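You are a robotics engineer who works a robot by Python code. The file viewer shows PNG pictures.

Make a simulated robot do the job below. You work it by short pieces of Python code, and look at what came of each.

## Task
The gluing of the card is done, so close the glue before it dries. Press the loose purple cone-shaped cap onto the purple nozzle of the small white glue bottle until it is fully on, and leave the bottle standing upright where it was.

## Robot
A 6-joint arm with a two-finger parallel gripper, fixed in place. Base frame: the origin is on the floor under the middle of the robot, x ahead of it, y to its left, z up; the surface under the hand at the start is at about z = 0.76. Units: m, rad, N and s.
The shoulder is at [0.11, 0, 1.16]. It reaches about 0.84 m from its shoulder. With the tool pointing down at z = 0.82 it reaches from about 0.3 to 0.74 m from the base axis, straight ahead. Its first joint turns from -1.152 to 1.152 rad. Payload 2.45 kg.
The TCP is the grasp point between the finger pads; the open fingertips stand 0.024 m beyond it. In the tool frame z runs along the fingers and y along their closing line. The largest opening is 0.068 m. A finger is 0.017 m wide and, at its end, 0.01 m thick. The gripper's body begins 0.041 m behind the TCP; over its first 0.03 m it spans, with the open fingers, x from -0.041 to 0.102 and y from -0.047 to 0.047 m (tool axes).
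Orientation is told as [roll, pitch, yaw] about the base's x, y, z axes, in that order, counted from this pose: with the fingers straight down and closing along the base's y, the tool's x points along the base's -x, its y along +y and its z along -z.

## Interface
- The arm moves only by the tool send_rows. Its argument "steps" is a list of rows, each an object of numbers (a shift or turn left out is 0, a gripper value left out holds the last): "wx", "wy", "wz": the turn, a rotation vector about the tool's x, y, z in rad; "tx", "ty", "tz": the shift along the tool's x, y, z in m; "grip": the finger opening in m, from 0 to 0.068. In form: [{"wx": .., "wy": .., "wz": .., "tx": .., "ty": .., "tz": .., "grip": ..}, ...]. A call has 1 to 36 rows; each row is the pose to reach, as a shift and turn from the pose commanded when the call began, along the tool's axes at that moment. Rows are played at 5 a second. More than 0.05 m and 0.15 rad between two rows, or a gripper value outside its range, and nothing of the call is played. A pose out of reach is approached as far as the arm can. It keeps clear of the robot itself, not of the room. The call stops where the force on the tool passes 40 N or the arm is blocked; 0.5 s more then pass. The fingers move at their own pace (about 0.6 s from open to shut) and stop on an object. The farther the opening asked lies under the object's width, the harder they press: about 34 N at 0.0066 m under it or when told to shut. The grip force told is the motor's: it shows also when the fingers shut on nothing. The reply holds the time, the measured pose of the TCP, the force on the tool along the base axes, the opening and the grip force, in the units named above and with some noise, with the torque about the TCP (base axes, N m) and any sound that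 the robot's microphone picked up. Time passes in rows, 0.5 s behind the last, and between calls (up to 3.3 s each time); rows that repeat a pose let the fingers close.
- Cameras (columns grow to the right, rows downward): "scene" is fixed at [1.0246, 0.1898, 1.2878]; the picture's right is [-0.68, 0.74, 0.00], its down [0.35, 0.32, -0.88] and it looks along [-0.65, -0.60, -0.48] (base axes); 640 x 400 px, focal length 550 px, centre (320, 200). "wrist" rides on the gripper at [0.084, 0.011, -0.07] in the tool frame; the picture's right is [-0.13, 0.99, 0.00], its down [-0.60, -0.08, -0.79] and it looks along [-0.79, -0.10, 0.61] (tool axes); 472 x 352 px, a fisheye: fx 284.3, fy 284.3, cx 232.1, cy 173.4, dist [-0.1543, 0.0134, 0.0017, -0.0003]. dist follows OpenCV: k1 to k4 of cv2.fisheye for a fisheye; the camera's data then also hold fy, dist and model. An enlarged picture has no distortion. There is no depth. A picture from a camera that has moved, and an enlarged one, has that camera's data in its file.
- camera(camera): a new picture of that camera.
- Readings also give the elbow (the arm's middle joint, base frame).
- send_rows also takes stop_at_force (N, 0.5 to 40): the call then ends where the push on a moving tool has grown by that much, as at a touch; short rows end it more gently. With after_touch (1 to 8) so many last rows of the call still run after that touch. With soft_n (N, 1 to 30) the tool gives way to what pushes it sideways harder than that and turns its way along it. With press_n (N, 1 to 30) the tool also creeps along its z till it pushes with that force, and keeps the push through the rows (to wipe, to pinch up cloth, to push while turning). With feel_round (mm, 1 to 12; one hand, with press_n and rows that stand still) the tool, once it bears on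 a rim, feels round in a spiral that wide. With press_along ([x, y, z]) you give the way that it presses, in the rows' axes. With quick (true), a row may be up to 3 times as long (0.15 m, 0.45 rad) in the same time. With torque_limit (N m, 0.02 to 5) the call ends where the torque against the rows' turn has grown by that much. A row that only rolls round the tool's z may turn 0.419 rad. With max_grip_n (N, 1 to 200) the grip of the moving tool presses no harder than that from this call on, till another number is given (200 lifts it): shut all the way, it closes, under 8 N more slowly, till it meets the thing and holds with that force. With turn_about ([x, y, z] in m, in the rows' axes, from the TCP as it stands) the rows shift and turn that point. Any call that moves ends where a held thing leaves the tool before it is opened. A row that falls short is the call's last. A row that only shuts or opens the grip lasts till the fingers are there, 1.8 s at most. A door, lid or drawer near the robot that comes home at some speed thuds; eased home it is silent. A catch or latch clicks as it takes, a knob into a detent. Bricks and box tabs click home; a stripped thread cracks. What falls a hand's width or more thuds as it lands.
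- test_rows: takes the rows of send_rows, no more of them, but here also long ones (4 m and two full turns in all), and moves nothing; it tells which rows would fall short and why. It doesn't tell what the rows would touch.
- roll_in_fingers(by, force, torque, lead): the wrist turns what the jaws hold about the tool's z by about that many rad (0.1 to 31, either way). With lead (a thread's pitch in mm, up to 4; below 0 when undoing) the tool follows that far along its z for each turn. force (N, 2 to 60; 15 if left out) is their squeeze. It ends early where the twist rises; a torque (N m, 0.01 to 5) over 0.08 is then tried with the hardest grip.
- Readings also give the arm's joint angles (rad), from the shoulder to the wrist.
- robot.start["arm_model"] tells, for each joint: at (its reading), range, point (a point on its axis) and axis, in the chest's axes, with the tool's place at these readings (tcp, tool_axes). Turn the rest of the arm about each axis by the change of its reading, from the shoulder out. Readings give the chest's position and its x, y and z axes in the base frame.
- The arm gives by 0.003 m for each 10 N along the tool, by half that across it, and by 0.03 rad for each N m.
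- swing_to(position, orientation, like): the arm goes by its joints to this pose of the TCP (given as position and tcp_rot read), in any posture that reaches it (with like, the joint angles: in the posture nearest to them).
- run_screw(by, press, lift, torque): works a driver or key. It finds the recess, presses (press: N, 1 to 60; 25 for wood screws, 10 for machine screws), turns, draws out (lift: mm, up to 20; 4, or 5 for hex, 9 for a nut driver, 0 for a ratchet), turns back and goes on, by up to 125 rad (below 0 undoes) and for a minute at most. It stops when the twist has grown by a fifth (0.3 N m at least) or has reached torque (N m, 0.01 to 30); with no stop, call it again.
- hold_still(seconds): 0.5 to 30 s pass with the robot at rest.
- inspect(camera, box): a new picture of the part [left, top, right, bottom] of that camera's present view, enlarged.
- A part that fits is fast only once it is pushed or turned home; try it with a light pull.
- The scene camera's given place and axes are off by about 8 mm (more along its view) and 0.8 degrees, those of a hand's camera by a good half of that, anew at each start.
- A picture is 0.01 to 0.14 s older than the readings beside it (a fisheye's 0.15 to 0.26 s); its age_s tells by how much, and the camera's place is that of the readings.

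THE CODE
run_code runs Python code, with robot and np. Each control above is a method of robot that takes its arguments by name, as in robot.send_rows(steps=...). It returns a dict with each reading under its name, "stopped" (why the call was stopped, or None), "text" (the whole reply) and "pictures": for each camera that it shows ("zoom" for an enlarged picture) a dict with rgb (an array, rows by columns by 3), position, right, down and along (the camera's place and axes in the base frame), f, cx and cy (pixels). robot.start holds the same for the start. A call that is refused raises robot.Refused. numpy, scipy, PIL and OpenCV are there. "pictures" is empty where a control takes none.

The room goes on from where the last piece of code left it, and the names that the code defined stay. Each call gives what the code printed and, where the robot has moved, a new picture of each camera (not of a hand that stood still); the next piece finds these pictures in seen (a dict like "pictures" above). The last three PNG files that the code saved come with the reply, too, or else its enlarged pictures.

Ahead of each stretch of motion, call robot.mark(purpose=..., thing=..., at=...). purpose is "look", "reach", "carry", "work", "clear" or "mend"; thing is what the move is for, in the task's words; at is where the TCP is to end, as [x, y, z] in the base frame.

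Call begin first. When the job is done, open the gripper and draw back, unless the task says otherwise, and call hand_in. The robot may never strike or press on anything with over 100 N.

Request:
begin()

```text
The code runs in /workdir/runs/start0.
t: 0.0
position: [0.2934, -0.3684, 1.0856]
tcp_rot: [0.0, 0.0, 0.001]
contact_force: [0.5, 0.2, 0.1]
torque: [0.03, 0.02, -0.01]
gripper_width: 0.0679
grip_force: 0.1
joint angles: [1.11, 0.309, 0.0, 1.93, -0.002, 0.901, -1.108]
elbow: [0.165, -0.1132, 1.4526]
chest position: [0.1106, -0.0, 1.1598]
chest axes: [[1.0, 0.0, 0.0], [0.0, 1.0, 0.0], [0.0, 0.0, 1.0]]
at 0 s; pictures: scene, wrist
```

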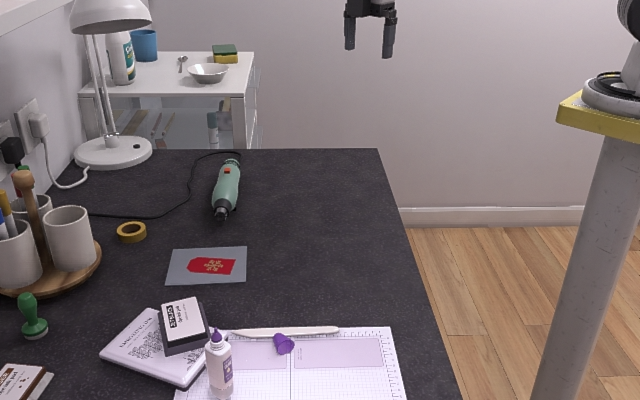

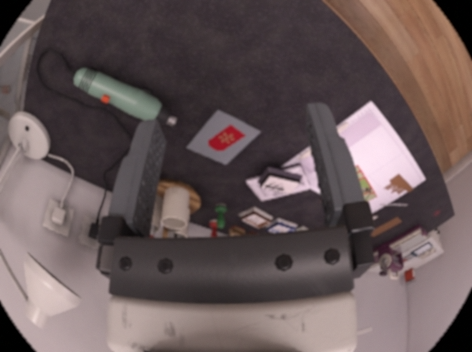

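```python
import json
print({k:v for k,v in robot.start.items() if k not in ('pictures',)})
for k,p in robot.start['pictures'].items():
    print(k,{a:b for a,b in p.items() if a!='rgb'})
z1=robot.inspect(camera='scene',box=[190,310,330,400])
z2=robot.inspect(camera='scene',box=[250,320,320,370])
z3=robot.inspect(camera='scene',box=[170,320,270,400])
for z in (z1,z2,z3):
    print({a:(b if a!='rgb' else b.shape) for a,b in z['pictures']['zoom'].items()})
```

```text
{'stopped': None, 'text': 't: 0.0\nposition: [0.2934, -0.3684, 1.0856]\ntcp_rot: [0.0, 0.0, 0.001]\ncontact_force: [0.5, 0.2, 0.1]\ntorque: [0.03, 0.02, -0.01]\ngripper_width: 0.0679\ngrip_force: 0.1\njoint angles: [1.11, 0.309, 0.0, 1.93, -0.002, 0.901, -1.108]\nelbow: [0.165, -0.1132, 1.4526]\nchest position: [0.1106, -0.0, 1.1598]\nchest axes: [[1.0, 0.0, 0.0], [0.0, 1.0, 0.0], [0.0, 0.0, 1.0]]', 't': 0.0, 'position': [0.2934, -0.3684, 1.0856], 'tcp_rot': [0.0, 0.0, 0.001], 'contact_force': [0.5, 0.2, 0.1], 'torque': [0.03, 0.02, -0.01], 'gripper_width': 0.0679, 'grip_force': 0.1, 'joint angles': [1.11, 0.309, 0.0, 1.93, -0.002, 0.901, -1.108], 'elbow': [0.165, -0.1132, 1.4526], 'chest position': [0.1106, -0.0, 1.1598], 'chest axes': [[1.0, 0.0, 0.0], [0.0, 1.0, 0.0], [0.0, 0.0, 1.0]], 'arm_model': {'at': [1.11003, 0.30927, 0.0, 1.93103, -0.00157, 0.90024, -1.10898], 'range': [[-1.11701, 1.11701], [-0.31416, 2.70526], [0.0, 0.0], [0.03491, 2.56563], [-2.86234, 2.86234], [-2.00713, 2.00713], [-3.00197, 3.00197]], 'point': [[0.0, 0.0, -0.118], [0.0, 0.0, 0.0], [0.0129, -0.0259, 0.0905], [0.055, -0.1108, 0.293], [0.1012, -0.2039, 0.2474], [0.1826, -0.3678, 0.1025], [0.1825, -0.3679, 0.0365]], 'axis': [[0.0, 0.0, -1.0], [0.8957, 0.4447, 0.0], [0.0, 0.0, 0.0], [0.8957, 0.4447, 0.0], [0.3487, -0.7023, -0.6206],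 [0.8953, 0.4456, -0.0013], [-0.0007, -0.0015, -1.0]], 'slides': [False, False, False, False, False, False, False], 'tcp': [0.1825, -0.3681, -0.0745], 'tool_axes': [[-1.0, 0.0, 0.0007], [0.0, 1.0, -0.0015], [-0.0007, -0.0015, -1.0]]}}
scene {'position': array([1.0246, 0.1898, 1.2878]), 'right': array([-0.678 ,  0.7351,  0.    ]), 'down': array([ 0.3508,  0.3235, -0.8788]), 'along': array([-0.646 , -0.5958, -0.4772]), 'f': 549.5, 'cx': 320.0, 'cy': 200.0, 'age_s': 0.076}
wrist {'position': array([ 0.2091, -0.3566,  1.1559]), 'right': array([ 0.1284,  0.9917, -0.002 ]), 'down': array([ 0.6045, -0.0767,  0.7929]), 'along': array([ 0.7863, -0.103 , -0.6094]), 'f': 284.3, 'cx': 232.1, 'cy': 173.4, 'fy': 284.3, 'dist': array([-0.1543,  0.0134,  0.0017, -0.0003]), 'model': 'fisheye', 'age_s': 0.211}
{'position': array([1.0246, 0.1898, 1.2878]), 'right': array([-0.678 ,  0.7351,  0.    ]), 'down': array([ 0.3508,  0.3235, -0.8788]), 'along': array([-0.646 , -0.5958, -0.4772]), 'f': 2442.2, 'cx': 586.7, 'cy': -488.9, 'age_s': 0.076, 'rgb': (400, 640, 3)}
{'position': array([1.0246, 0.1898, 1.2878]), 'right': array([-0.678 ,  0.7351,  0.    ]), 'down': array([ 0.3508,  0.3235, -0.8788]), 'along': array([-0.646 , -0.5958, -0.4772]), 'f': 4396.0, 'cx': 600.0, 'cy': -960.0, 'age_s': 0.076, 'rgb': (400, 640, 3)}
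{'position': array([1.0246, 0.1898, 1.2878]), 'right': array([-0.678 ,  0.7351,  0.    ]), 'down': array([ 0.3508,  0.3235, -0.8788]), 'along': array([-0.646 , -0.5958, -0.4772]), 'f': 2747.5, 'cx': 820.0, 'cy': -600.0, 'age_s': 0.076, 'rgb': (400, 640, 3)}
at 0 s; pictures: 002_zoom.png, 003_zoom.png, 004_zoom.png
```

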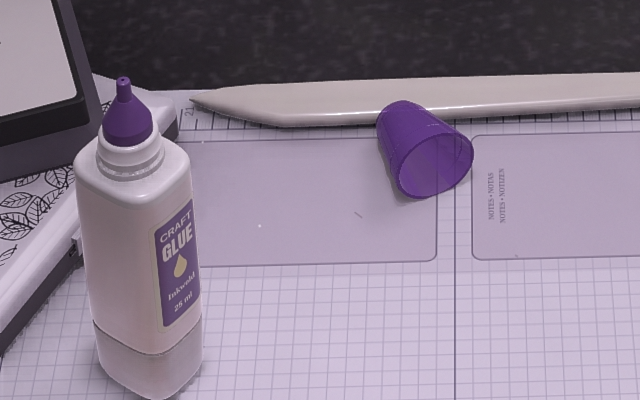

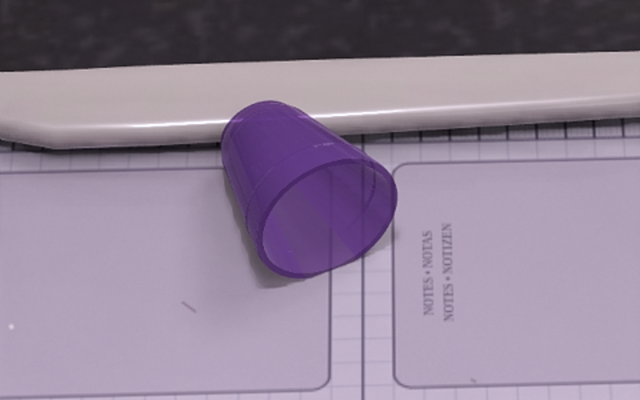

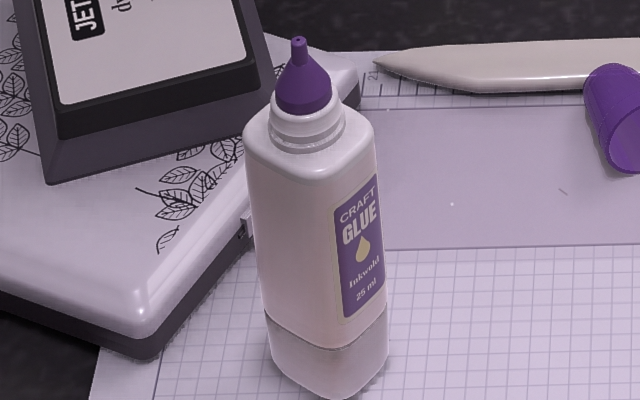

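```python
import cv2
from PIL import Image
np.set_printoptions(precision=4,suppress=True)
def ray(p,u,v):
    if p.get('model')=='fisheye':
        K=np.array([[p['f'],0,p['cx']],[0,p['fy'],p['cy']],[0,0,1.]])
        xy=cv2.fisheye.undistortPoints(np.array([[[u,v]]],float),K,np.array(p['dist'],float))[0,0]
    else:
        xy=[(u-p['cx'])/p['f'],(v-p['cy'])/p['f']]
    d=np.array(p['along'])+xy[0]*np.array(p['right'])+xy[1]*np.array(p['down'])
    return np.array(p['position']),d/np.linalg.norm(d)
def onz(p,u,v,z):
    o,d=ray(p,u,v); return o+d*(z-o[2])/d[2]
def proj(p,X):
    X=np.atleast_2d(X)-np.array(p['position'])
    c=np.stack([X@np.array(p['right']),X@np.array(p['down']),X@np.array(p['along'])],1)
    if p.get('model')=='fisheye':
        r=np.hypot(c[:,0],c[:,1]); th=np.arctan2(r,c[:,2]); k=p['dist']
        td=th*(1+k[0]*th**2+k[1]*th**4+k[2]*th**6+k[3]*th**8)
        return np.stack([p['cx']+p['f']*td*c[:,0]/r,p['cy']+p['fy']*td*c[:,1]/r],1)
    return np.stack([p['cx']+p['f']*c[:,0]/c[:,2],p['cy']+p['f']*c[:,1]/c[:,2]],1)
Z1,Z2,Z3=[z['pictures']['zoom'] for z in (z1,z2,z3)]
print('mouth',onz(Z2,327,217,0.772),'tip',onz(Z2,263,133,0.768))
print('bottle base',onz(Z3,330,360,0.762))
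S=robot.start['pictures']['scene'];W=robot.start['pictures']['wrist']
for n,uv in dict(tabcorner=(378,149),tabedge=(462,399),board=(390,327),card1=(172,249),card2=(247,246),card3=(246,282),card4=(165,286),folder1=(232,333),folder2=(339,330)).items():
    X=onz(S,*uv,0.76);print(n,X,proj(W,X))
b=onz(Z3,330,360,0.762)
o,d=ray(Z3,298,40)
t=np.dot((b-o)[:2],d[:2])/np.dot(d[:2],d[:2]);print('tip',o+t*d)
w1=robot.inspect(camera='wrist',box=[240,90,440,240])
s0=robot.inspect(camera='scene',box=[0,200,320,400])
s1=robot.inspect(camera='scene',box=[300,0,440,80])
```

```text
mouth [ 0.6554 -0.2119  0.772 ] tip [ 0.6459 -0.2374  0.768 ]
bottle base [ 0.7547 -0.2218  0.762 ]
tabcorner [ 0.0239 -0.5416  0.76  ] [[100.8508 -88.3514]]
tabedge [ 0.564  -0.0017  0.76  ] [[410.7255 116.6263]]
board [ 0.5193 -0.1418  0.76  ] [[364.5658  98.794 ]]
card1 [ 0.6141 -0.5369  0.76  ] [[171.7828 146.9494]]
card2 [ 0.52   -0.4488  0.76  ] [[203.9065 107.2963]]
card3 [ 0.5888 -0.3711  0.76  ] [[250.3088 130.2362]]
card4 [ 0.6813 -0.4563  0.76  ] [[215.0441 163.9184]]
folder1 [ 0.6784 -0.2962  0.76  ] [[287.8721 157.3362]]
folder2 [ 0.5728 -0.1907  0.76  ] [[339.5226 119.3084]]
tip [ 0.7536 -0.221   0.8634]
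at 0 s; pictures: 005_zoom.png, 006_zoom.png, 007_zoom.png
```

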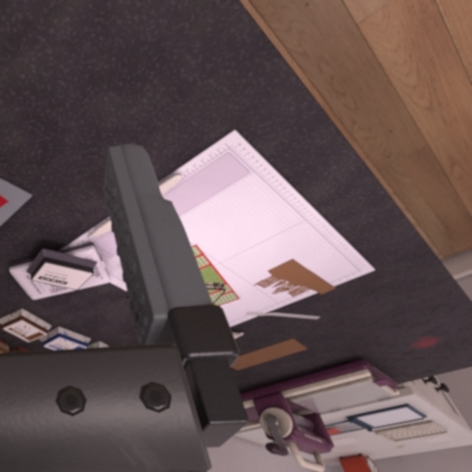

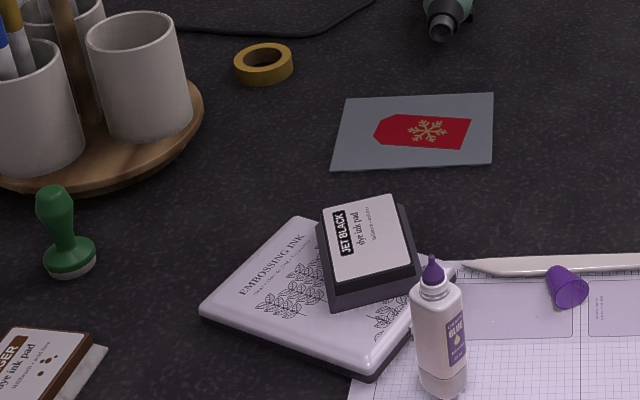

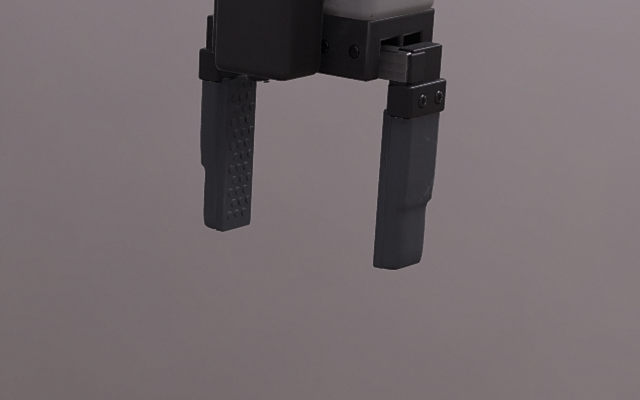

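```python
def zoom(cam,box,n=1):
    ps=[robot.inspect(camera=cam,box=box)['pictures']['zoom'] for i in range(n)]
    p=dict(ps[-1]); p['rgb']=np.mean([q['rgb'].astype(float) for q in ps],0).round().astype(np.uint8); return p
def save(name,rgb,s=1,crop=None,gamma=1.0):
    a=rgb if crop is None else rgb[crop[1]:crop[3],crop[0]:crop[2]]
    a=(255*(a/255.)**gamma).astype(np.uint8)
    a=cv2.resize(a,None,fx=s,fy=s,interpolation=cv2.INTER_CUBIC)
    Image.fromarray(a).save(name)
C0=zoom('scene',[252,324,316,364],3)
B0=zoom('scene',[185,322,249,362],3)
B1=zoom('scene',[188,360,252,400],3)
save('c0.png',C0['rgb'],3,[170,50,470,350],0.7)
save('b0.png',B0['rgb'],2.5,[150,20,490,400],0.8)
save('b1.png',B1['rgb'],2,[150,0,550,400],0.8)
for p in (C0,B0,B1): print(p['f'],p['cx'],p['cy'])
```

```text
5495.0 680.0 -1240.0
5495.0 1350.0 -1220.0
5495.0 1320.0 -1600.0
at 0 s; pictures: c0.png, b0.png, b1.png
```

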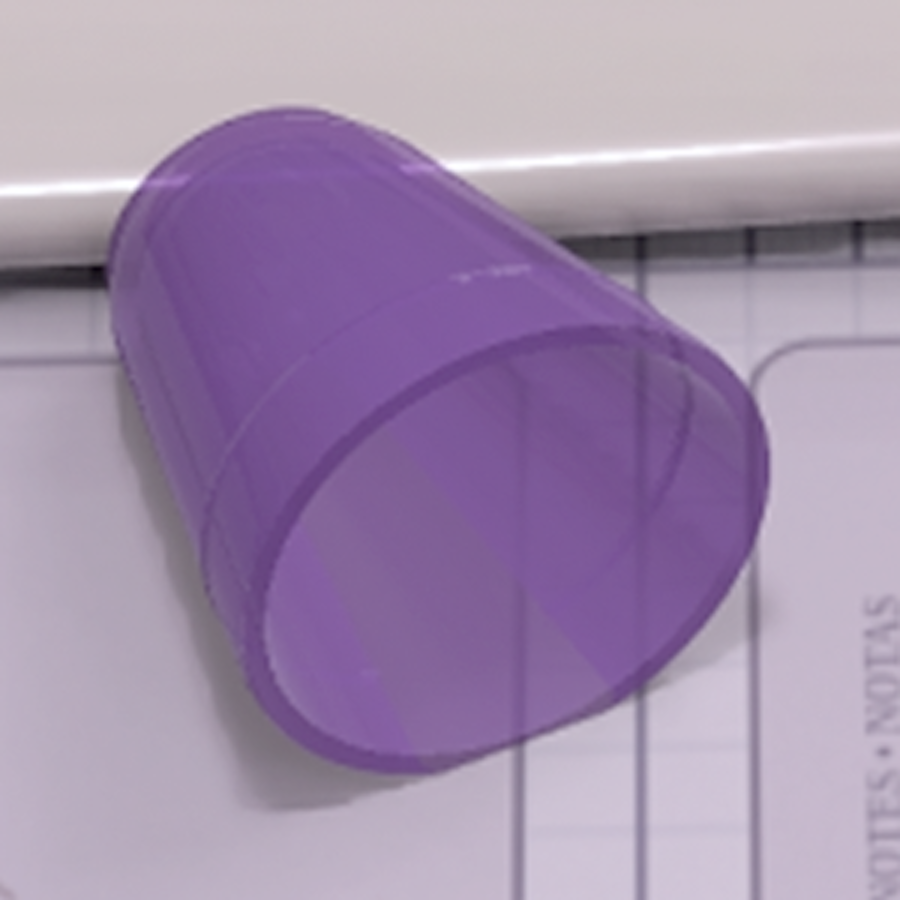

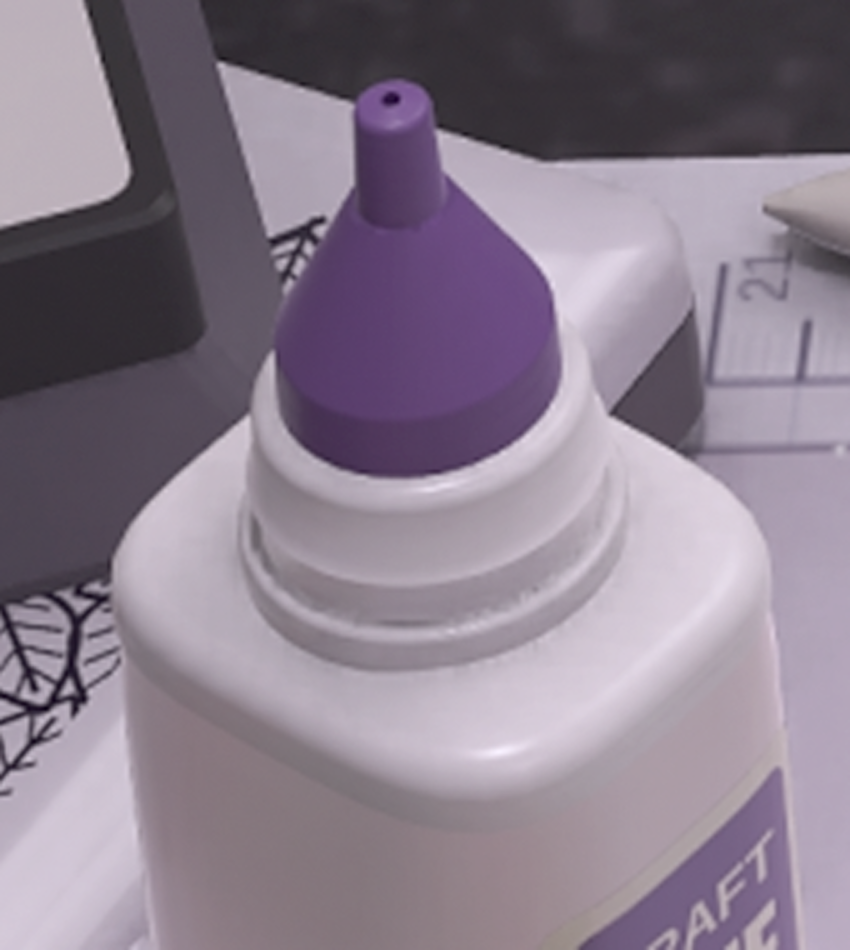

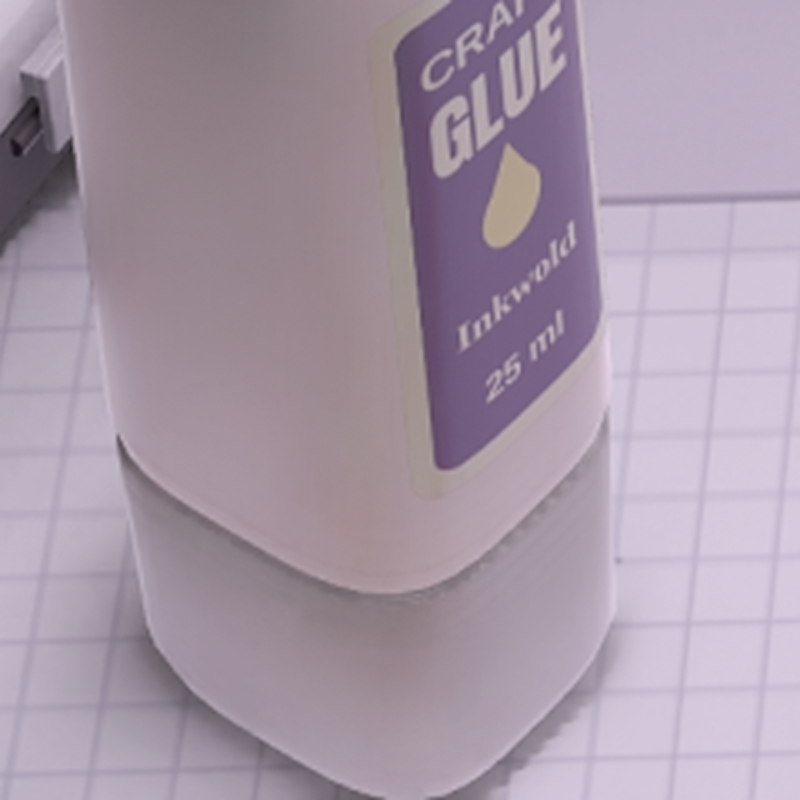

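```python
from scipy.optimize import least_squares
from scipy.spatial.transform import Rotation as Rot
def circ_res(p,pts,c,a,r):
    # pixel distance from pts to projected circle
    e1=np.cross(a,[0.3,0.1,1.]) ; e1/=np.linalg.norm(e1); e2=np.cross(a,e1)
    t=np.linspace(0,2*np.pi,361)
    uv=proj(p,c+r*(np.outer(np.cos(t),e1)+np.outer(np.sin(t),e2)))
    return poly_res(uv,pts)
def poly_res(uv,pts):
    out=[]
    A=uv[:-1];D=uv[1:]-A;L=(D**2).sum(1)+1e-12
    sg=np.sign(np.sum(A[:,0]*uv[1:,1]-A[:,1]*uv[1:,0]))
    for q in pts:
        s=np.clip(((q-A)*D).sum(1)/L,0,1); E=q-(A+s[:,None]*D); d=np.hypot(*E.T); i=d.argmin()
        out.append(d[i]*np.sign(D[i,1]*E[i,0]-D[i,0]*E[i,1])*sg)
    return np.array(out)
cv=lambda P,s,o: (np.array(P,float)+.5)/s-.5+o
mouth=cv([(245,640),(262,560),(300,487),(360,415),(440,360),(520,332),(600,323),(680,337),(740,385),(770,460),(755,540),(710,615),(640,690),(540,742),(440,770),(380,772),(310,755),(262,705)],3,[170,50])
step=cv([(200,560),(215,480),(260,405),(320,345),(400,297),(470,275),(520,268)],3,[170,50])
tipc=cv([(108,275),(125,215),(165,160),(220,123),(290,106),(350,120)],3,[170,50])
def dirv(az,el): return np.array([np.cos(az)*np.cos(el),np.sin(az)*np.cos(el),np.sin(el)])
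zs=0.762
def f(x):
    c=x[:3];a=dirv(x[3],x[4]);R,l1,r1,L,r2=x[5:]
    return np.concatenate([circ_res(C0,mouth,c,a,R),circ_res(C0,step,c-l1*a,a,r1),circ_res(C0,tipc,c-L*a,a,r2),[(c[2]-R*np.cos(x[4])-zs)*1e4,(c[2]-L*a[2]-r2*np.cos(x[4])-zs)*1e3]])
s=least_squares(f,[.655,-.212,.773,1.2,.18,.011,.005,.0105,.026,.007],x_scale=[.001]*3+[.05]*2+[.001]*5)
print(s.x,np.degrees(s.x[3:5]),s.fun); cap0=s.x.copy()
# bottle
cb=lambda P: cv(P,2.5,[150,20])
tiph=cb([(391,98)])[0]
nozb=cb([(279,410),(300,443),(345,468),(400,477),(460,469),(520,437),(555,395)])
nozt=cb([(277,350),(300,390),(345,414),(400,420),(460,408),(520,372),(552,325)])
colb=cb([(255,520),(290,560),(340,582),(400,588),(470,575),(540,540),(595,485)])
ringb=cb([(243,570),(275,625),(330,658),(400,670),(470,660),(550,625),(610,565)])
base=onz(B1,*cv([(385,640)],2,[150,0])[0],zs);print(base)
up=np.array([0,0,1.])
def f(x):
    r=[proj(B0,[x[0],x[1],x[2]])[0]-tiph]
    for i,P in enumerate((nozt,nozb,colb,ringb)):
        r.append(circ_res(B0,P,np.array([x[0],x[1],x[3+2*i]]),up,x[4+2*i]))
    r.append((x[:2]-base[:2])*1000)
    return np.concatenate(r)
s=least_squares(f,[.754,-.221,.863,.85,.007,.846,.007,.84,.008,.835,.009],x_scale=.001);print(s.x,s.fun);bot0=s.x.copy()

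AM=robot.start['arm_model'];CH=np.array(robot.start['chest position'])
def fk(q):
    T=np.eye(4);pts=[]
    for i in range(7):
        ax=np.array(AM['axis'][i]);p=np.array(AM['point'][i])
        pts.append(T[:3,:3]@p+T[:3,3]+CH)
        if np.linalg.norm(ax)<.5: continue
        R=Rot.from_rotvec(ax/np.linalg.norm(ax)*(q[i]-AM['at'][i])).as_matrix()
        M=np.eye(4);M[:3,:3]=R;M[:3,3]=p-R@p;T=T@M
    return T[:3,:3]@np.array(AM['tcp'])+T[:3,3]+CH,T[:3,:3]@np.array(AM['tool_axes']).T,np.array(pts)
def ik(P,R,q0):
    idx=[0,1,3,4,5,6];rg=np.array(AM['range'])[idx]
    def g(x):
        q=np.zeros(7);q[idx]=x;p,r,_=fk(q)
        return np.concatenate([(p-P)*5,Rot.from_matrix(r@R.T).as_rotvec()])
    s=least_squares(g,np.clip(np.array(q0)[idx],rg[:,0]+1e-3,rg[:,1]-1e-3),bounds=(rg[:,0],rg[:,1]))
    q=np.zeros(7);q[idx]=s.x;return q,np.linalg.norm(s.fun)
def Rpick(az,al):
    m=dirv(az,0);z=-np.cos(al)*up+np.sin(al)*m;x=np.cos(al)*m+np.sin(al)*up
    return np.stack([x,np.cross(z,x),z],1)
def Rplace(az,be):
    m=dirv(az,0);z=-np.cos(be)*up+np.sin(be)*m;x=-np.cos(be)*m-np.sin(be)*up
    return np.stack([x,np.cross(z,x),z],1)
q0=robot.start['joint angles']
for al in (20,30,40,50):
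    R=Rpick(cap0[3],np.radians(al));P=np.array([.652,-.22,.772])-.018*R[:,2]
    print(al,ik(P,R,[.5,1,0,1,0,1,1.4]),ik(P-.08*R[:,2],R,[.5,1,0,1,0,1,1.4]))
    R=Rplace(-.33,np.radians(99-al));P=np.array([.754,-.221,.843])-.018*R[:,2]
    print('   ',ik(P,R,[.3,1,0,1,0,-.5,0]))
```

```text
[ 0.6575 -0.21    0.7742  1.2624  0.0308  0.0122  0.0046  0.0123  0.0249
  0.0066] [72.3278  1.7622] [ 1.4112  0.7209  0.5458  1.0128  0.0027 -1.8564 -2.4742 -0.3445  2.5953
  6.2881  5.4809  2.7712  1.0574 -3.9382 -5.5042 -5.0551 -2.0084  0.0015
  1.288   3.0486  2.5662  1.4443 -0.8142 -3.1181 -4.2318  4.2362  2.0614
  0.7976 -1.0847 -3.1656 -3.3956 -0.4727  4.7693]
[ 0.7545 -0.2216  0.762 ]
[ 0.7538 -0.2211  0.8636  0.8502  0.0062  0.8469  0.0064  0.8421  0.0083
  0.8376  0.0088] [-2.0228  0.2393 -0.6863 -0.6287 -0.178   0.0561  0.0805  0.0469  1.3225
  0.0061 -0.6724 -0.8402 -0.1316  0.6547  0.3955  0.6699  0.3586  1.1197
  1.2128  0.7279 -0.5496 -1.8492 -1.1568  0.5294  0.2484  0.7978  0.9396
 -0.053  -0.9414 -1.5406 -0.7569  0.4989]
20 (array([0.4982, 1.473 , 0.    , 0.8258, 0.424 , 0.9556, 1.1145]), np.float64(1.5192566446809796e-09)) (array([0.543 , 1.2874, 0.    , 0.9527, 0.4003, 1.0232, 1.105 ]), np.float64(8.518347070463052e-15))
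    (array([ 0.3311,  1.4205,  0.    ,  1.2836, -0.0012, -0.9413,  0.0006]), np.float64(3.013709528015738e-14))
30 (array([0.5486, 1.55  , 0.    , 0.7124, 0.5791, 1.0919, 1.0026]), np.float64(1.2321234886198617e-10)) (array([0.6123, 1.3869, 0.    , 0.8151, 0.5448, 1.1698, 0.9912]), np.float64(1.455450323372225e-08))
    (array([ 0.3311,  1.3399,  0.    ,  1.3238, -0.0014, -0.7264,  0.0007]), np.float64(4.072965589345394e-09))
40 (array([0.5932, 1.6718, 0.    , 0.5252, 0.7041, 1.2632, 0.9542]), np.float64(2.506682606947101e-14)) (array([0.6725, 1.5409, 0.    , 0.5896, 0.6622, 1.3563, 0.9449]), np.float64(5.259900671432126e-11))
    (array([ 0.331 ,  1.2812,  0.    ,  1.3193, -0.0018, -0.4887,  0.0011]), np.float64(4.931078171511595e-11))
50 (array([0.6307, 1.8844, 0.    , 0.1736, 0.8183, 1.4703, 0.9996]), np.float64(0.02084960554585346)) (array([0.7226, 1.8004, 0.    , 0.1736, 0.7789, 1.5822, 1.0018]), np.float64(0.030018231524101536))
    (array([ 0.331 ,  1.2487,  0.    ,  1.2699, -0.0031, -0.2322,  0.0025]), np.float64(1.6463840365170814e-12))
at 0 s; pictures: none, as the robot has not moved
```

```python
def circle(c,a,r,n=100):
    e1=np.cross(a,[0.3,0.1,1.]) ; e1/=np.linalg.norm(e1); e2=np.cross(a,e1)
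    t=np.linspace(0,2*np.pi,n);return c+r*(np.outer(np.cos(t),e1)+np.outer(np.sin(t),e2))
def overlay(name,p,curves,s=2,crop=None,gamma=.8,pts=None,cols=None):
    a=p['rgb'];o=np.zeros(2)
    if crop is not None: a=a[crop[1]:crop[3],crop[0]:crop[2]];o=np.array(crop[:2])
    a=(255*(a/255.)**gamma).astype(np.uint8)
    a=np.ascontiguousarray(cv2.resize(a,None,fx=s,fy=s,interpolation=cv2.INTER_CUBIC))
    for i,X in enumerate(curves):
        uv=(proj(p,X)-o+.5)*s-.5
        cv2.polylines(a,[(uv*16).round().astype(np.int32)],False,cols[i] if cols else (0,255,0),1,cv2.LINE_AA,4)
    if pts is not None:
        for q in pts: cv2.circle(a,tuple(((np.array(q)-o+.5)*s-.5).round().astype(int).tolist()),2,(255,0,0),-1)
    Image.fromarray(a).save(name)
m2=np.delete(mouth,[13],0)
def f(x):
    c=x[:3];a=dirv(x[3],x[4]);R,l1,r1,L,r2=x[5:]
    return np.concatenate([circ_res(C0,m2,c,a,R),circ_res(C0,step,c-l1*a,a,r1),circ_res(C0,tipc,c-L*a,a,r2),[(c[2]-R*np.cos(x[4])-zs+.0007)*1e4]])
s=least_squares(f,[.655,-.212,.773,1.2,.18,.011,.005,.0105,.026,.007],x_scale=[.001]*3+[.05]*2+[.001]*5)
print(s.x,np.degrees(s.x[3:5]),s.fun); cap0=x=s.x.copy()
c=x[:3];a=dirv(x[3],x[4]);R,l1,r1,L,r2=x[5:]
print('tip low',c[2]-L*a[2]-r2*np.cos(x[4]))
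overlay('o.png',C0,[circle(c,a,R),circle(c-l1*a,a,r1),circle(c-L*a,a,r2)],3,[170,50,470,350],pts=np.vstack([mouth,step,tipc]))
```

```text
[ 0.6571 -0.2104  0.7736  1.2618  0.033   0.0123  0.0047  0.0123  0.0252
  0.0065] [72.2977  1.8926] [ 1.4047  0.8091  0.6637  1.1415  0.1317 -1.7354 -2.3878 -0.373   2.3577
  5.8447  4.898   2.0922  0.314  -6.2219 -5.6893 -2.4406 -0.1725  1.3134
  3.0494  2.5439  1.413  -0.8343 -3.1112 -4.1932  4.4796  1.9755  0.583
 -1.2667 -3.0864 -2.6884  0.0001]
tip low 0.7661890103134377
at 0 s; pictures: o.png
```

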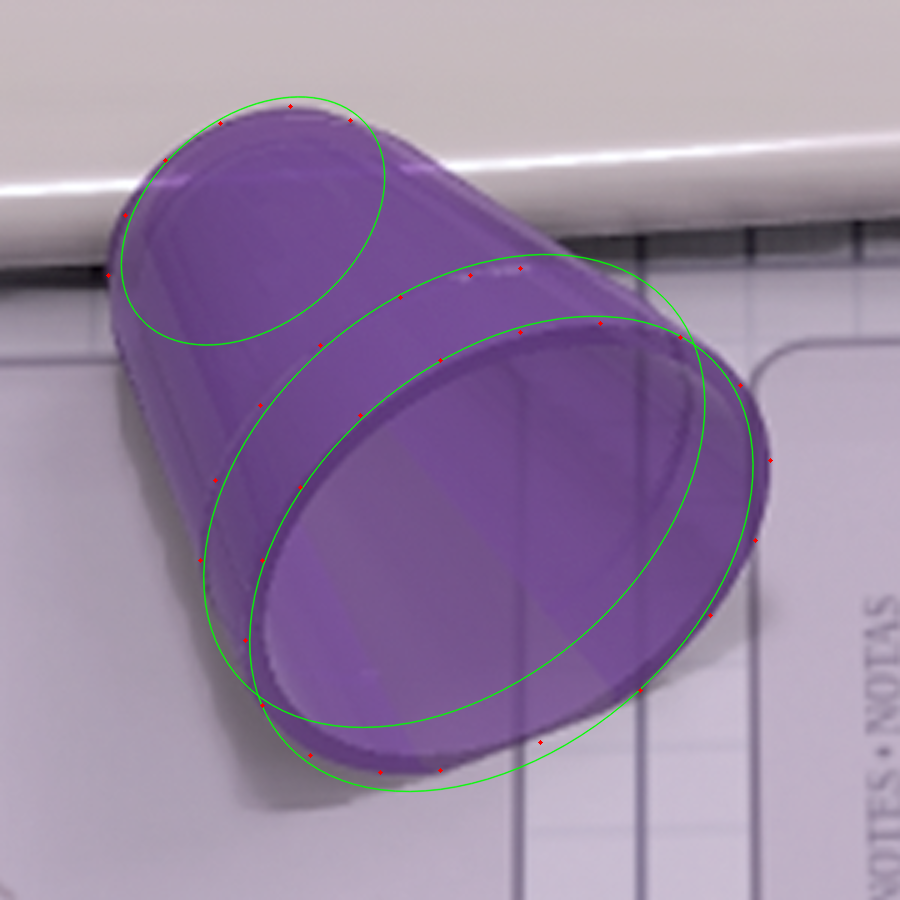

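```python
def cone_normals(p,pts):
    D=np.array([ray(p,*q)[1] for q in pts]);d0=D.mean(0);d0/=np.linalg.norm(d0)
    e1=np.cross(d0,up);e1/=np.linalg.norm(e1);e2=np.cross(d0,e1);B=np.stack([e1,e2,d0],1)
    L=D@B;x,y=L[:,0]/L[:,2],L[:,1]/L[:,2]
    A=np.stack([x*x,x*y,y*y,x,y],1);k=np.linalg.lstsq(A,np.ones(len(x)),rcond=None)[0]
    print('res',A@k-1)
    Q=np.array([[k[0],k[1]/2,k[3]/2],[k[1]/2,k[2],k[4]/2],[k[3]/2,k[4]/2,-1]])
    w,V=np.linalg.eigh(Q);l3,l2,l1=w
    out=[]
    for sg in (1,-1):
        n=B@(np.sqrt((l1-l2)/(l1-l3))*V[:,2]*sg+np.sqrt((l2-l3)/(l1-l3))*V[:,0])
        if n@d0>0:n=-n
        out.append((np.degrees(np.arctan2(n[1],n[0])),np.degrees(np.arcsin(n[2]))))
    return out
print(cone_normals(C0,m2))
def f(x):
    c=x[:3]/1e3;a=dirv(x[3]/57.3,x[4]/57.3);R=x[5]/1e3
    return np.concatenate([circ_res(C0,m2,c,a,R),[(c[2]-R-zs+.0007)*1e3]])
for az,el in ((70,10),(60,0),(80,10)):
    s=least_squares(f,[657,-210,773.5,az,el,12.],method='lm');print(s.x,s.fun)
print(np.array(C0['right'])@C0['down'],np.array(C0['along'])@C0['down'])
```

```text
res [ 0.0014 -0.0358 -0.0288  0.0226  0.0335  0.0011 -0.0171 -0.0088 -0.0178
  0.0201  0.0131 -0.0147  0.0108 -0.0347 -0.0087  0.0367  0.0188]
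[(np.float64(68.28804200115067), np.float64(-0.6984569649691422)), (np.float64(-36.19168546376701), np.float64(68.99231522926813))]
[ 656.8064 -210.3341  773.669    68.3395   -0.8604   12.369 ] [-0.1136 -1.4025 -0.8919  0.9014  1.2887  0.2592 -0.4547 -0.2755 -0.8393
  0.8477  0.4988 -0.4644  0.3935 -1.3476 -0.493   1.4158  0.6319  0.    ]
[ 656.8064 -210.3341  773.669    68.3395   -0.8604   12.369 ] [-0.1136 -1.4025 -0.8919  0.9014  1.2887  0.2592 -0.4547 -0.2755 -0.8393
  0.8477  0.4988 -0.4644  0.3935 -1.3476 -0.493   1.4158  0.6319  0.    ]
[ 656.8064 -210.3341  773.669    68.3395   -0.8604   12.369 ] [-0.1136 -1.4025 -0.8919  0.9014  1.2887  0.2592 -0.4547 -0.2755 -0.8393
  0.8477  0.4988 -0.4644  0.3935 -1.3476 -0.493   1.4158  0.6319  0.    ]
-3.7550000000010054e-05 5.2600000000122714e-06
at 0 s; pictures: none, as the robot has not moved
```

```python
from scipy.spatial import ConvexHull
def purple(rgb):
    a=cv2.GaussianBlur(rgb.astype(np.float32),(0,0),1.0); return (a[...,2]-a[...,1])/(a.sum(2)/3+1)
def outline(mask,step=6):
    cs,_=cv2.findContours(mask.astype(np.uint8),cv2.RETR_EXTERNAL,cv2.CHAIN_APPROX_NONE)
    return max(cs,key=cv2.contourArea)[::step,0].astype(float)
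pm=purple(C0['rgb']);print(pm[200,300],pm[300,200],pm[280,245])
ol=outline(pm>0.28)
def hull(p,c,a,prof):
    uv=proj(p,np.vstack([circle(c-l*a,a,r,90) for l,r in prof]));h=ConvexHull(uv).vertices
    return uv[np.r_[h,h[0]]]
olk=np.array([q for q in ol if not (q[1]>283 and 312<q[0]<375)])
def f(x):
    c=x[:3]/1e3;a=dirv(x[3]/57.3,x[4]/57.3);R,l1,r1,L,r2=x[5:]/1e3
    return np.concatenate([circ_res(C0,mouth[:8],c,a,R),circ_res(C0,step[:6],c-l1*a,a,r1),poly_res(hull(C0,c,a,[(0,R),(l1,r1),(L,r2)]),olk),[(c[2]-R-zs+.0007)*1e3]])
s=least_squares(f,[657,-210,773.5,68,0,12.3,4.7,12,25,8.],method='lm');x=s.x;print(x,s.fun.std(),np.abs(s.fun).max())
c=x[:3]/1e3;a=dirv(x[3]/57.3,x[4]/57.3);R,l1,r1,L,r2=x[5:]/1e3;cap0=x.copy()
overlay('o.png',C0,[circle(c,a,R),circle(c-l1*a,a,r1),circle(c-L*a,a,r2)],3,[170,50,470,350],pts=np.vstack([olk]))
```

```text
0.6063292 0.1383451 0.12877187
[ 656.925  -210.1444  773.5874   73.6901    3.9259   12.2877    5.6297
   11.6639   25.1248    7.1742] 2.506302319941761 7.878672094831037
at 0 s; pictures: o.png
```

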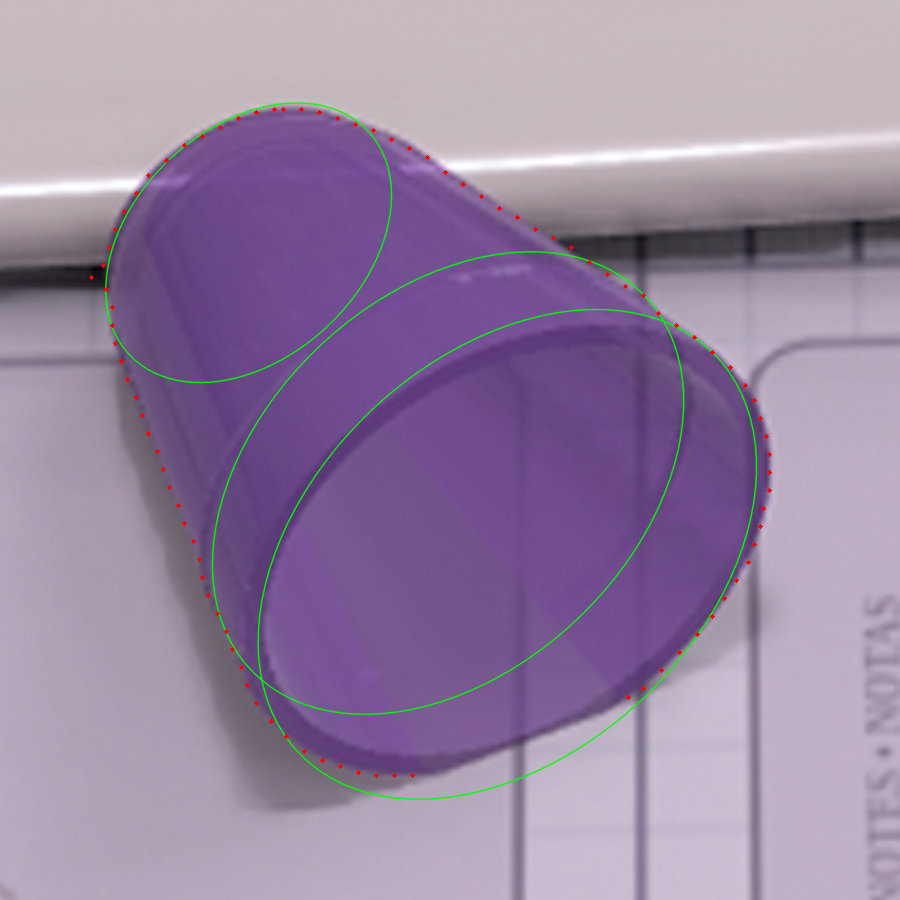

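```python
def ell(c,a,r,k,n=120,roll=0):
    e1=np.cross(a,up); e1/=np.linalg.norm(e1); e2=np.cross(a,e1)
    e1,e2=np.cos(roll)*e1+np.sin(roll)*e2,np.cos(roll)*e2-np.sin(roll)*e1
    t=np.linspace(0,2*np.pi,n);return c+r*(np.outer(np.cos(t),e1)+k*np.outer(np.sin(t),e2))
def hullX(p,X):
    uv=proj(p,np.vstack(X));h=ConvexHull(uv).vertices;return uv[np.r_[h,h[0]]]
def mk(x):
    c=x[:3]/1e3;a=dirv(x[3]/57.3,x[4]/57.3);R,l1,r1,L,r2=x[5:10]/1e3
    return [ell(c,a,R,x[10],roll=x[12]),ell(c-l1*a,a,r1,x[10],roll=x[12]),ell(c-L*a,a,r2,x[11],roll=x[12])]
def f(x):
    E=mk(x)
    return np.concatenate([poly_res(proj(C0,E[0]),mouth[:8]),poly_res(proj(C0,E[1]),step[:6]),poly_res(hullX(C0,E),olk),[(x[2]-x[5]*x[10]-zs*1e3+.7),x[12]*30]])
s=least_squares(f,[657,-210,773.5,72,8,12.3,4.7,12,25,8.,.85,.85,0.01],method='lm');x=s.x;print(x,s.fun.std(),np.abs(s.fun).max())
cap0=x.copy()
overlay('o.png',C0,mk(x),3,[170,50,470,350],pts=np.vstack([olk]))
```

```text
[ 655.7678 -211.4447  772.2408   71.7167    7.0411   12.7812    6.2075
   11.9167   27.0845    7.4009    0.856     0.8428   -0.0113] 0.7673483681092618 3.1722591404439204
at 0 s; pictures: o.png
```

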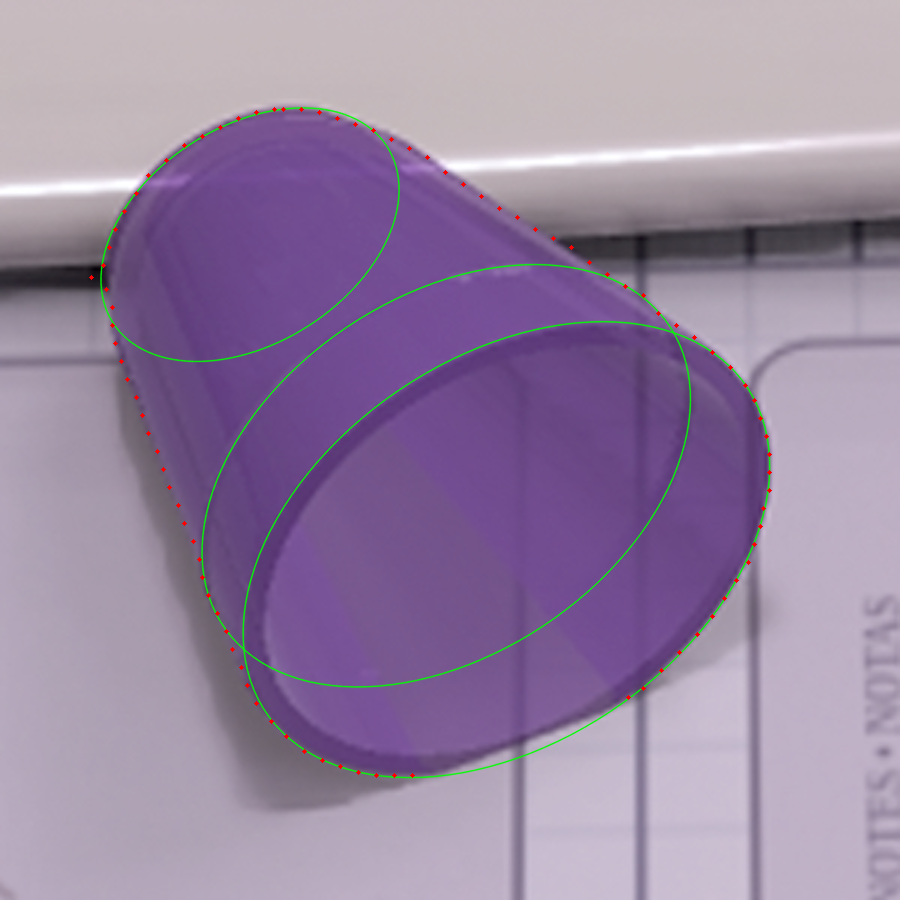

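```python
seam=cv([(118,435),(130,465),(160,490),(230,537),(300,574),(350,590),(400,594),(450,578),(500,540),(550,492),(590,445),(608,410)],2,[150,0])
def rect(p,c,z,half=.025,n=500):
    g=np.linspace(-half,half,n);X,Y=np.meshgrid(g,-g)
    uv=proj(p,np.stack([c[0]+X.ravel(),c[1]+Y.ravel(),np.full(n*n,z)],1)).reshape(n,n,2).astype(np.float32)
    return cv2.remap(p['rgb'],uv[...,0],uv[...,1],cv2.INTER_CUBIC)
for q in seam: print((onz(B1,*q,.778)-bot0[:3])[:2]*1000)
save('o.png',np.hstack([rect(B1,bot0,.778),rect(B0,bot0,.836)]),1)
for az in (-20,-45,-60,-75,-90,-105):
    R=Rplace(np.radians(az),np.radians(62));P=np.array([.754,-.221,.845])-.018*R[:,2]
    print(az,ik(P,R,[.3,1.3,0,1.3,0.5,-.5,-.5]),ik(P,R,[.3,1.3,0,1.,-1,1,1]))
```

```text
[  9.9767 -12.3601]
[10.9329 -9.9261]
[10.9107 -7.0261]
[10.318  -1.0171]
[9.2542 4.3246]
[8.0013 7.4843]
[6.1777 9.9109]
[ 3.3911 11.1323]
[-0.4783 11.0293]
[-4.8738 10.3171]
[-8.8536  9.2154]
[-11.3586   7.8631]
-20 (array([ 0.3246,  1.2907,  0.    ,  1.3296,  0.0407, -0.5611, -0.0229]), np.float64(6.590590702688351e-09)) (array([ 0.2859,  1.2917,  0.    ,  1.3122, -2.8623,  0.539 ,  2.9322]), np.float64(0.09216393382736306))
-45 (array([ 0.188 ,  1.3391,  0.    ,  1.2075,  0.9686, -0.6469, -0.5505]), np.float64(3.1836702544319094e-12)) (array([ 0.1879,  1.3392,  0.    ,  1.2077, -2.173 ,  0.6472,  2.5913]), np.float64(2.9800607378389467e-13))
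-60 (array([ 0.1283,  1.4199,  0.    ,  1.0159,  1.4249, -0.7887, -0.8136]), np.float64(7.932326330980239e-10)) (array([ 0.1281,  1.42  ,  0.    ,  1.016 , -1.7166,  0.7889,  2.3281]), np.float64(2.8415077221695673e-11))
-75 (array([ 0.0911,  1.5732,  0.    ,  0.679 ,  1.776 , -1.009 , -1.0375]), np.float64(3.426147563836448e-10)) (array([ 0.0909,  1.5734,  0.    ,  0.6787, -1.3654,  1.0092,  2.1039]), np.float64(1.0188280834377991e-12))
-90 (array([ 0.0788,  1.8151,  0.    ,  0.1737,  1.9941, -1.264 , -1.2272]), np.float64(0.07720358417888716)) (array([ 0.0786,  1.8151,  0.    ,  0.1738, -1.1475,  1.264 ,  1.9144]), np.float64(0.07736747423857566))
-105 (array([ 0.0819,  1.7949,  0.    ,  0.1737,  2.0765, -1.3796, -1.1362]), np.float64(0.23595861359716314)) (array([ 0.0817,  1.7949,  0.    ,  0.1738, -1.065 ,  1.3797,  2.0054]), np.float64(0.23612797867706675))
at 0 s; pictures: o.png
```

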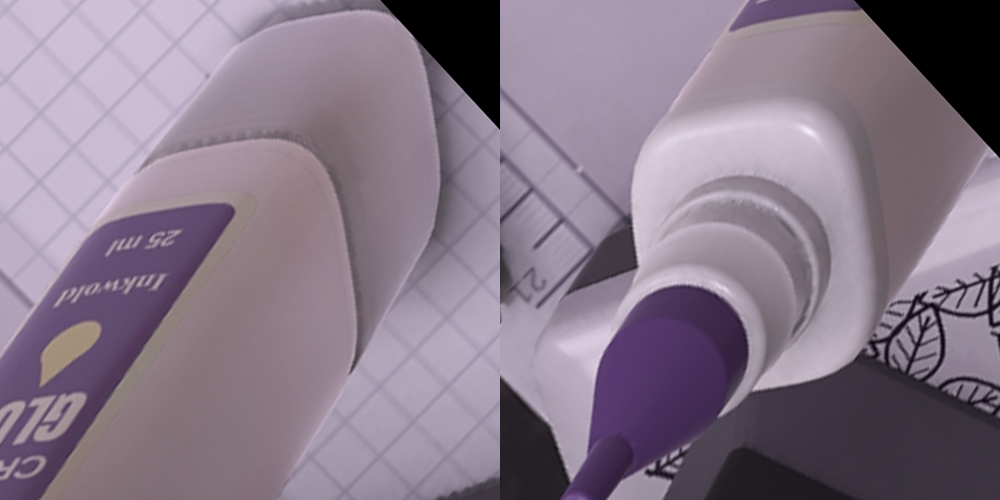

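```python
R0=np.diag([-1.,1,-1]);FL=np.diag([-1.,-1,1])
def pose(r): return np.array(r['position']),Rot.from_euler('xyz',r['tcp_rot']).as_matrix()@R0
def rpy(R): return Rot.from_matrix(R@R0).as_euler('xyz')
cmdP,cmdR=pose(robot.start)
def rows_of(poses,grips=None):
    out=[]
    for i,(P,R) in enumerate(poses):
        t=cmdR.T@(P-cmdP);w=Rot.from_matrix(cmdR.T@R).as_rotvec()
        d=dict(zip(('tx','ty','tz','wx','wy','wz'),map(float,np.r_[t,w])))
        if grips is not None and grips[i] is not None: d['grip']=float(grips[i])
        out.append(d)
    return out
def line(P,R,n,via=None):
    w=Rot.from_matrix(R@cmdR.T).as_rotvec();out=[]
    for i in range(1,n+1):
        u=i/n;s=u*u*(3-2*u)
        p=cmdP+(P-cmdP)*s if via is None else (1-s)**2*cmdP+2*s*(1-s)*via+s*s*P
        out.append((p,Rot.from_rotvec(w*s).as_matrix()@cmdR))
    return out
LOG=[]
def go(poses,grips=None,**k):
    global cmdP,cmdR,last
    r=robot.send_rows(steps=rows_of(poses,grips),**k);last=r;LOG.append(r)
    if r['stopped'] is None: cmdP,cmdR=poses[-1]
    else: cmdP,cmdR=pose(r)
    print(r['text']);P,R=pose(r)
    print('err mm',(P-poses[-1][0])*1e3,'rot',Rot.from_matrix(R@poses[-1][1].T).as_rotvec())
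    return r
al=np.radians(13)
Rg=Rpick(np.radians(71.7),al)@FL
cm=cap0[:3]/1e3;ca=dirv(np.radians(71.7),np.radians(7))
Pg=cm-.0125*ca-.019*Rg[:,2]
print(Pg,rpy(Rg),ik(Pg,Rg,[.5,1.4,0,.9,.3,.9,-2]))
P1=Pg-.12*Rg[:,2]
path=line(P1,Rg,16,via=P1-.10*Rg[:,2]+np.array([-.08,0,0]))
print(robot.test_rows(steps=rows_of(path+[(Pg,Rg)]))['text'])
Rp=Rplace(np.radians(10),np.radians(84))@FL
for z in (.85,.90):
    print(ik(np.array([.754,-.221,z])-.019*Rp[:,2],Rp,[.4,1.4,0,1.2,-.7,-1,-2.6]))
F0=zoom('scene',[335,5,431,65],2);W0=robot.camera(camera='wrist')['pictures']['wrist']
WF=zoom('wrist',[90,60,390,300],2)
save('f0.png',F0['rgb'],2,gamma=.6);save('wf.png',WF['rgb'],2,gamma=.7)
```

```text
[ 0.6505 -0.2273  0.7892] [ 0.     -0.2269  1.2514] (array([ 0.4659,  1.4413,  0.    ,  0.8709,  0.2919,  0.8843, -1.9092]), np.float64(1.906307894990104e-11))
every row is in reach
(array([ 0.5139,  1.5095,  0.    ,  1.0942, -0.8061, -1.0664, -2.7606]), np.float64(1.6759316385343256e-11))
(array([ 0.5139,  1.3571,  0.    ,  1.2384, -0.8094, -1.0607, -2.7539]), np.float64(1.466158350917039e-11))
at 0 s; pictures: scene, wrist, f0.png, wf.png
```

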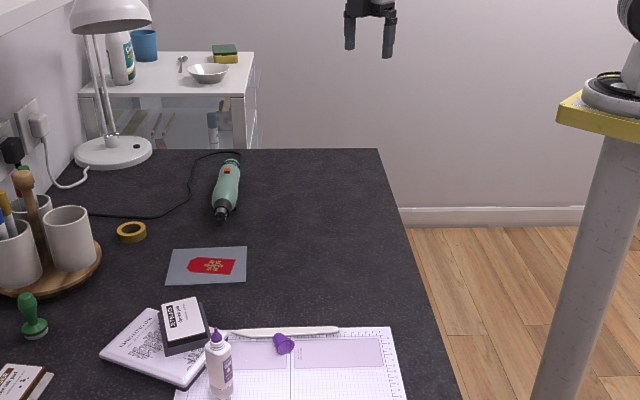

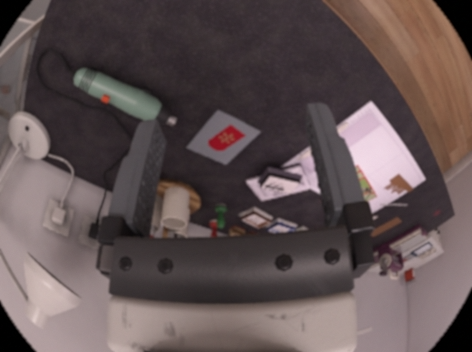

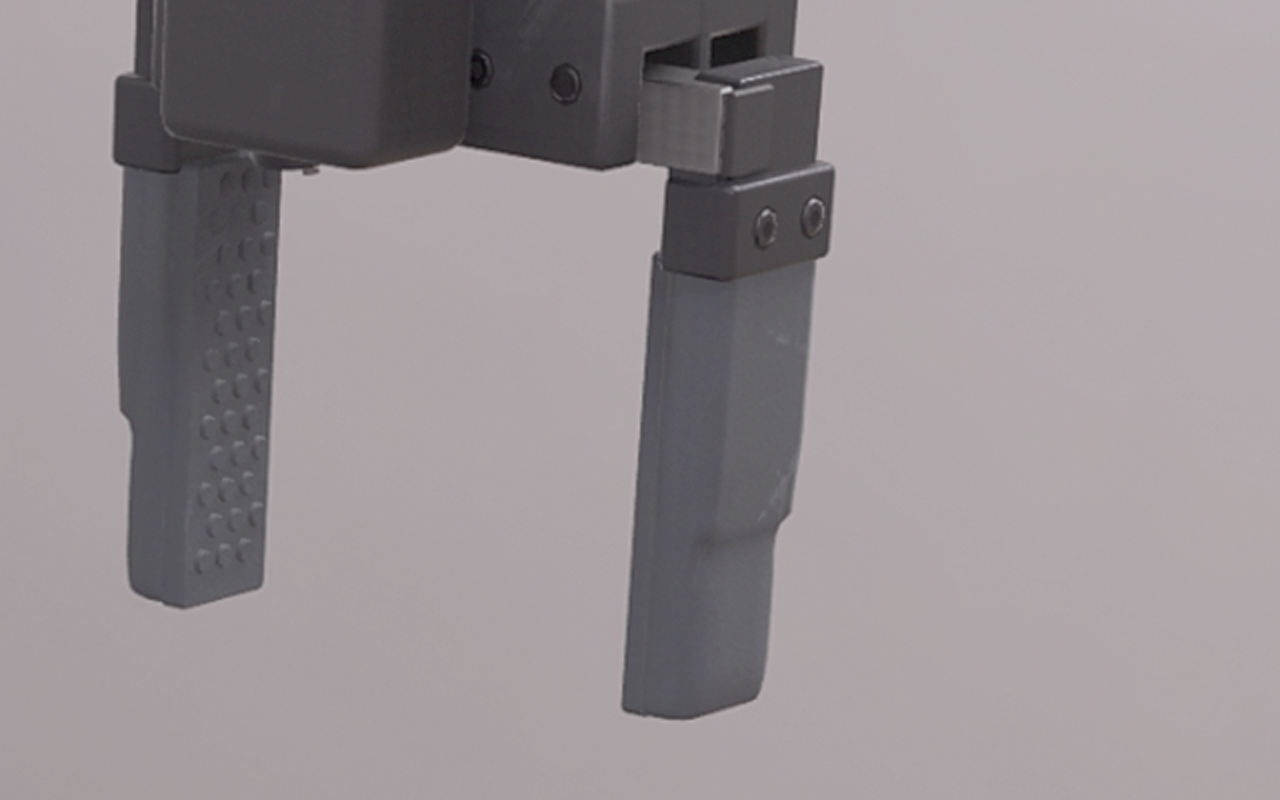

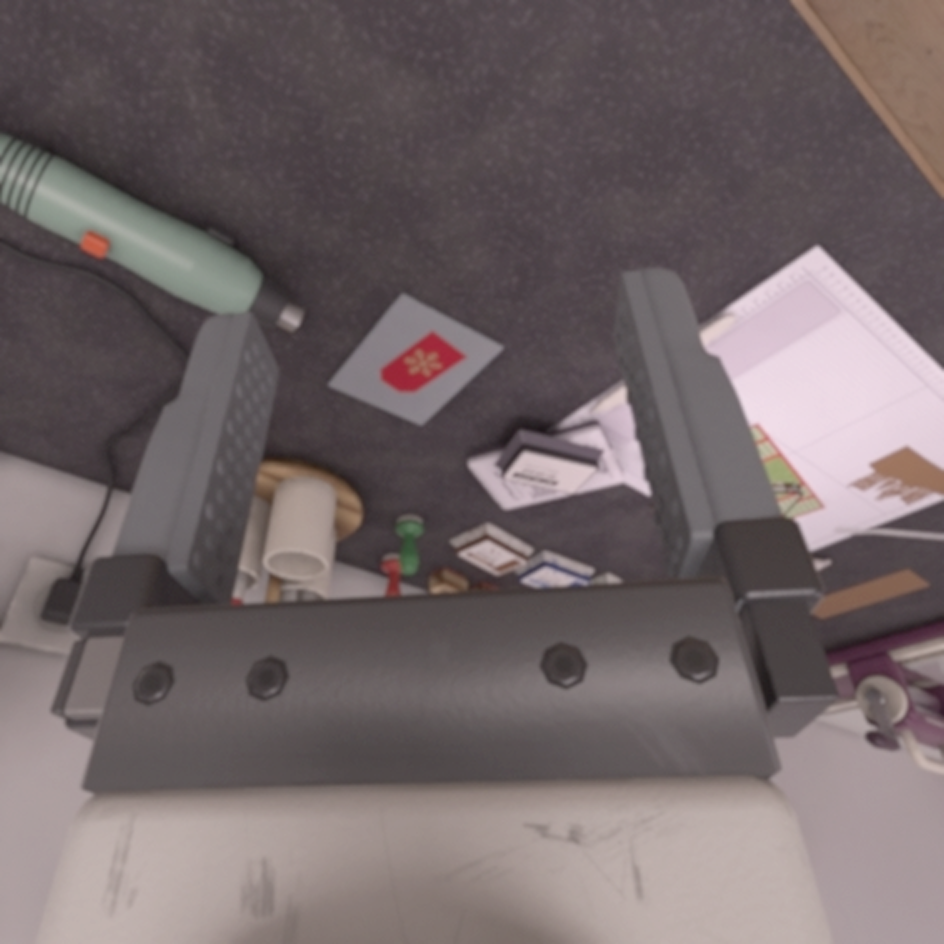

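```python
robot.mark(purpose='reach',thing='purple cone-shaped cap',at=Pg.tolist())
r1=go(path,[None]*6+[.042]*10)
W1=robot.camera(camera='wrist')['pictures']['wrist']
print(proj(W1,cm),proj(W1,bot0[:3]))
```

```text
t: 3.8
position: [0.6418, -0.2538, 0.9046]
tcp_rot: [0.003, -0.229, 1.249]
contact_force: [-0.9, -0.8, 0.3]
torque: [-0.03, 0.03, 0.01]
gripper_width: 0.0422
grip_force: 0.0
joint angles: [0.511, 1.166, 0.0, 1.04, 0.269, 0.998, -1.915]
elbow: [0.3754, -0.1464, 1.2593]
joints allow a turn about the tool's z of: [4.887, -1.047]
chest position: [0.1106, -0.0, 1.1598]
chest axes: [[1.0, 0.0, 0.0], [0.0, 1.0, 0.0], [0.0, 0.0, 1.0]]
err mm [-0.2542 -0.8892 -1.5549] rot [ 0.0029  0.0021 -0.0017]
[[234.6222  40.1846]] [[116.2405 162.0749]]
at 4 s; pictures: scene, wrist
```

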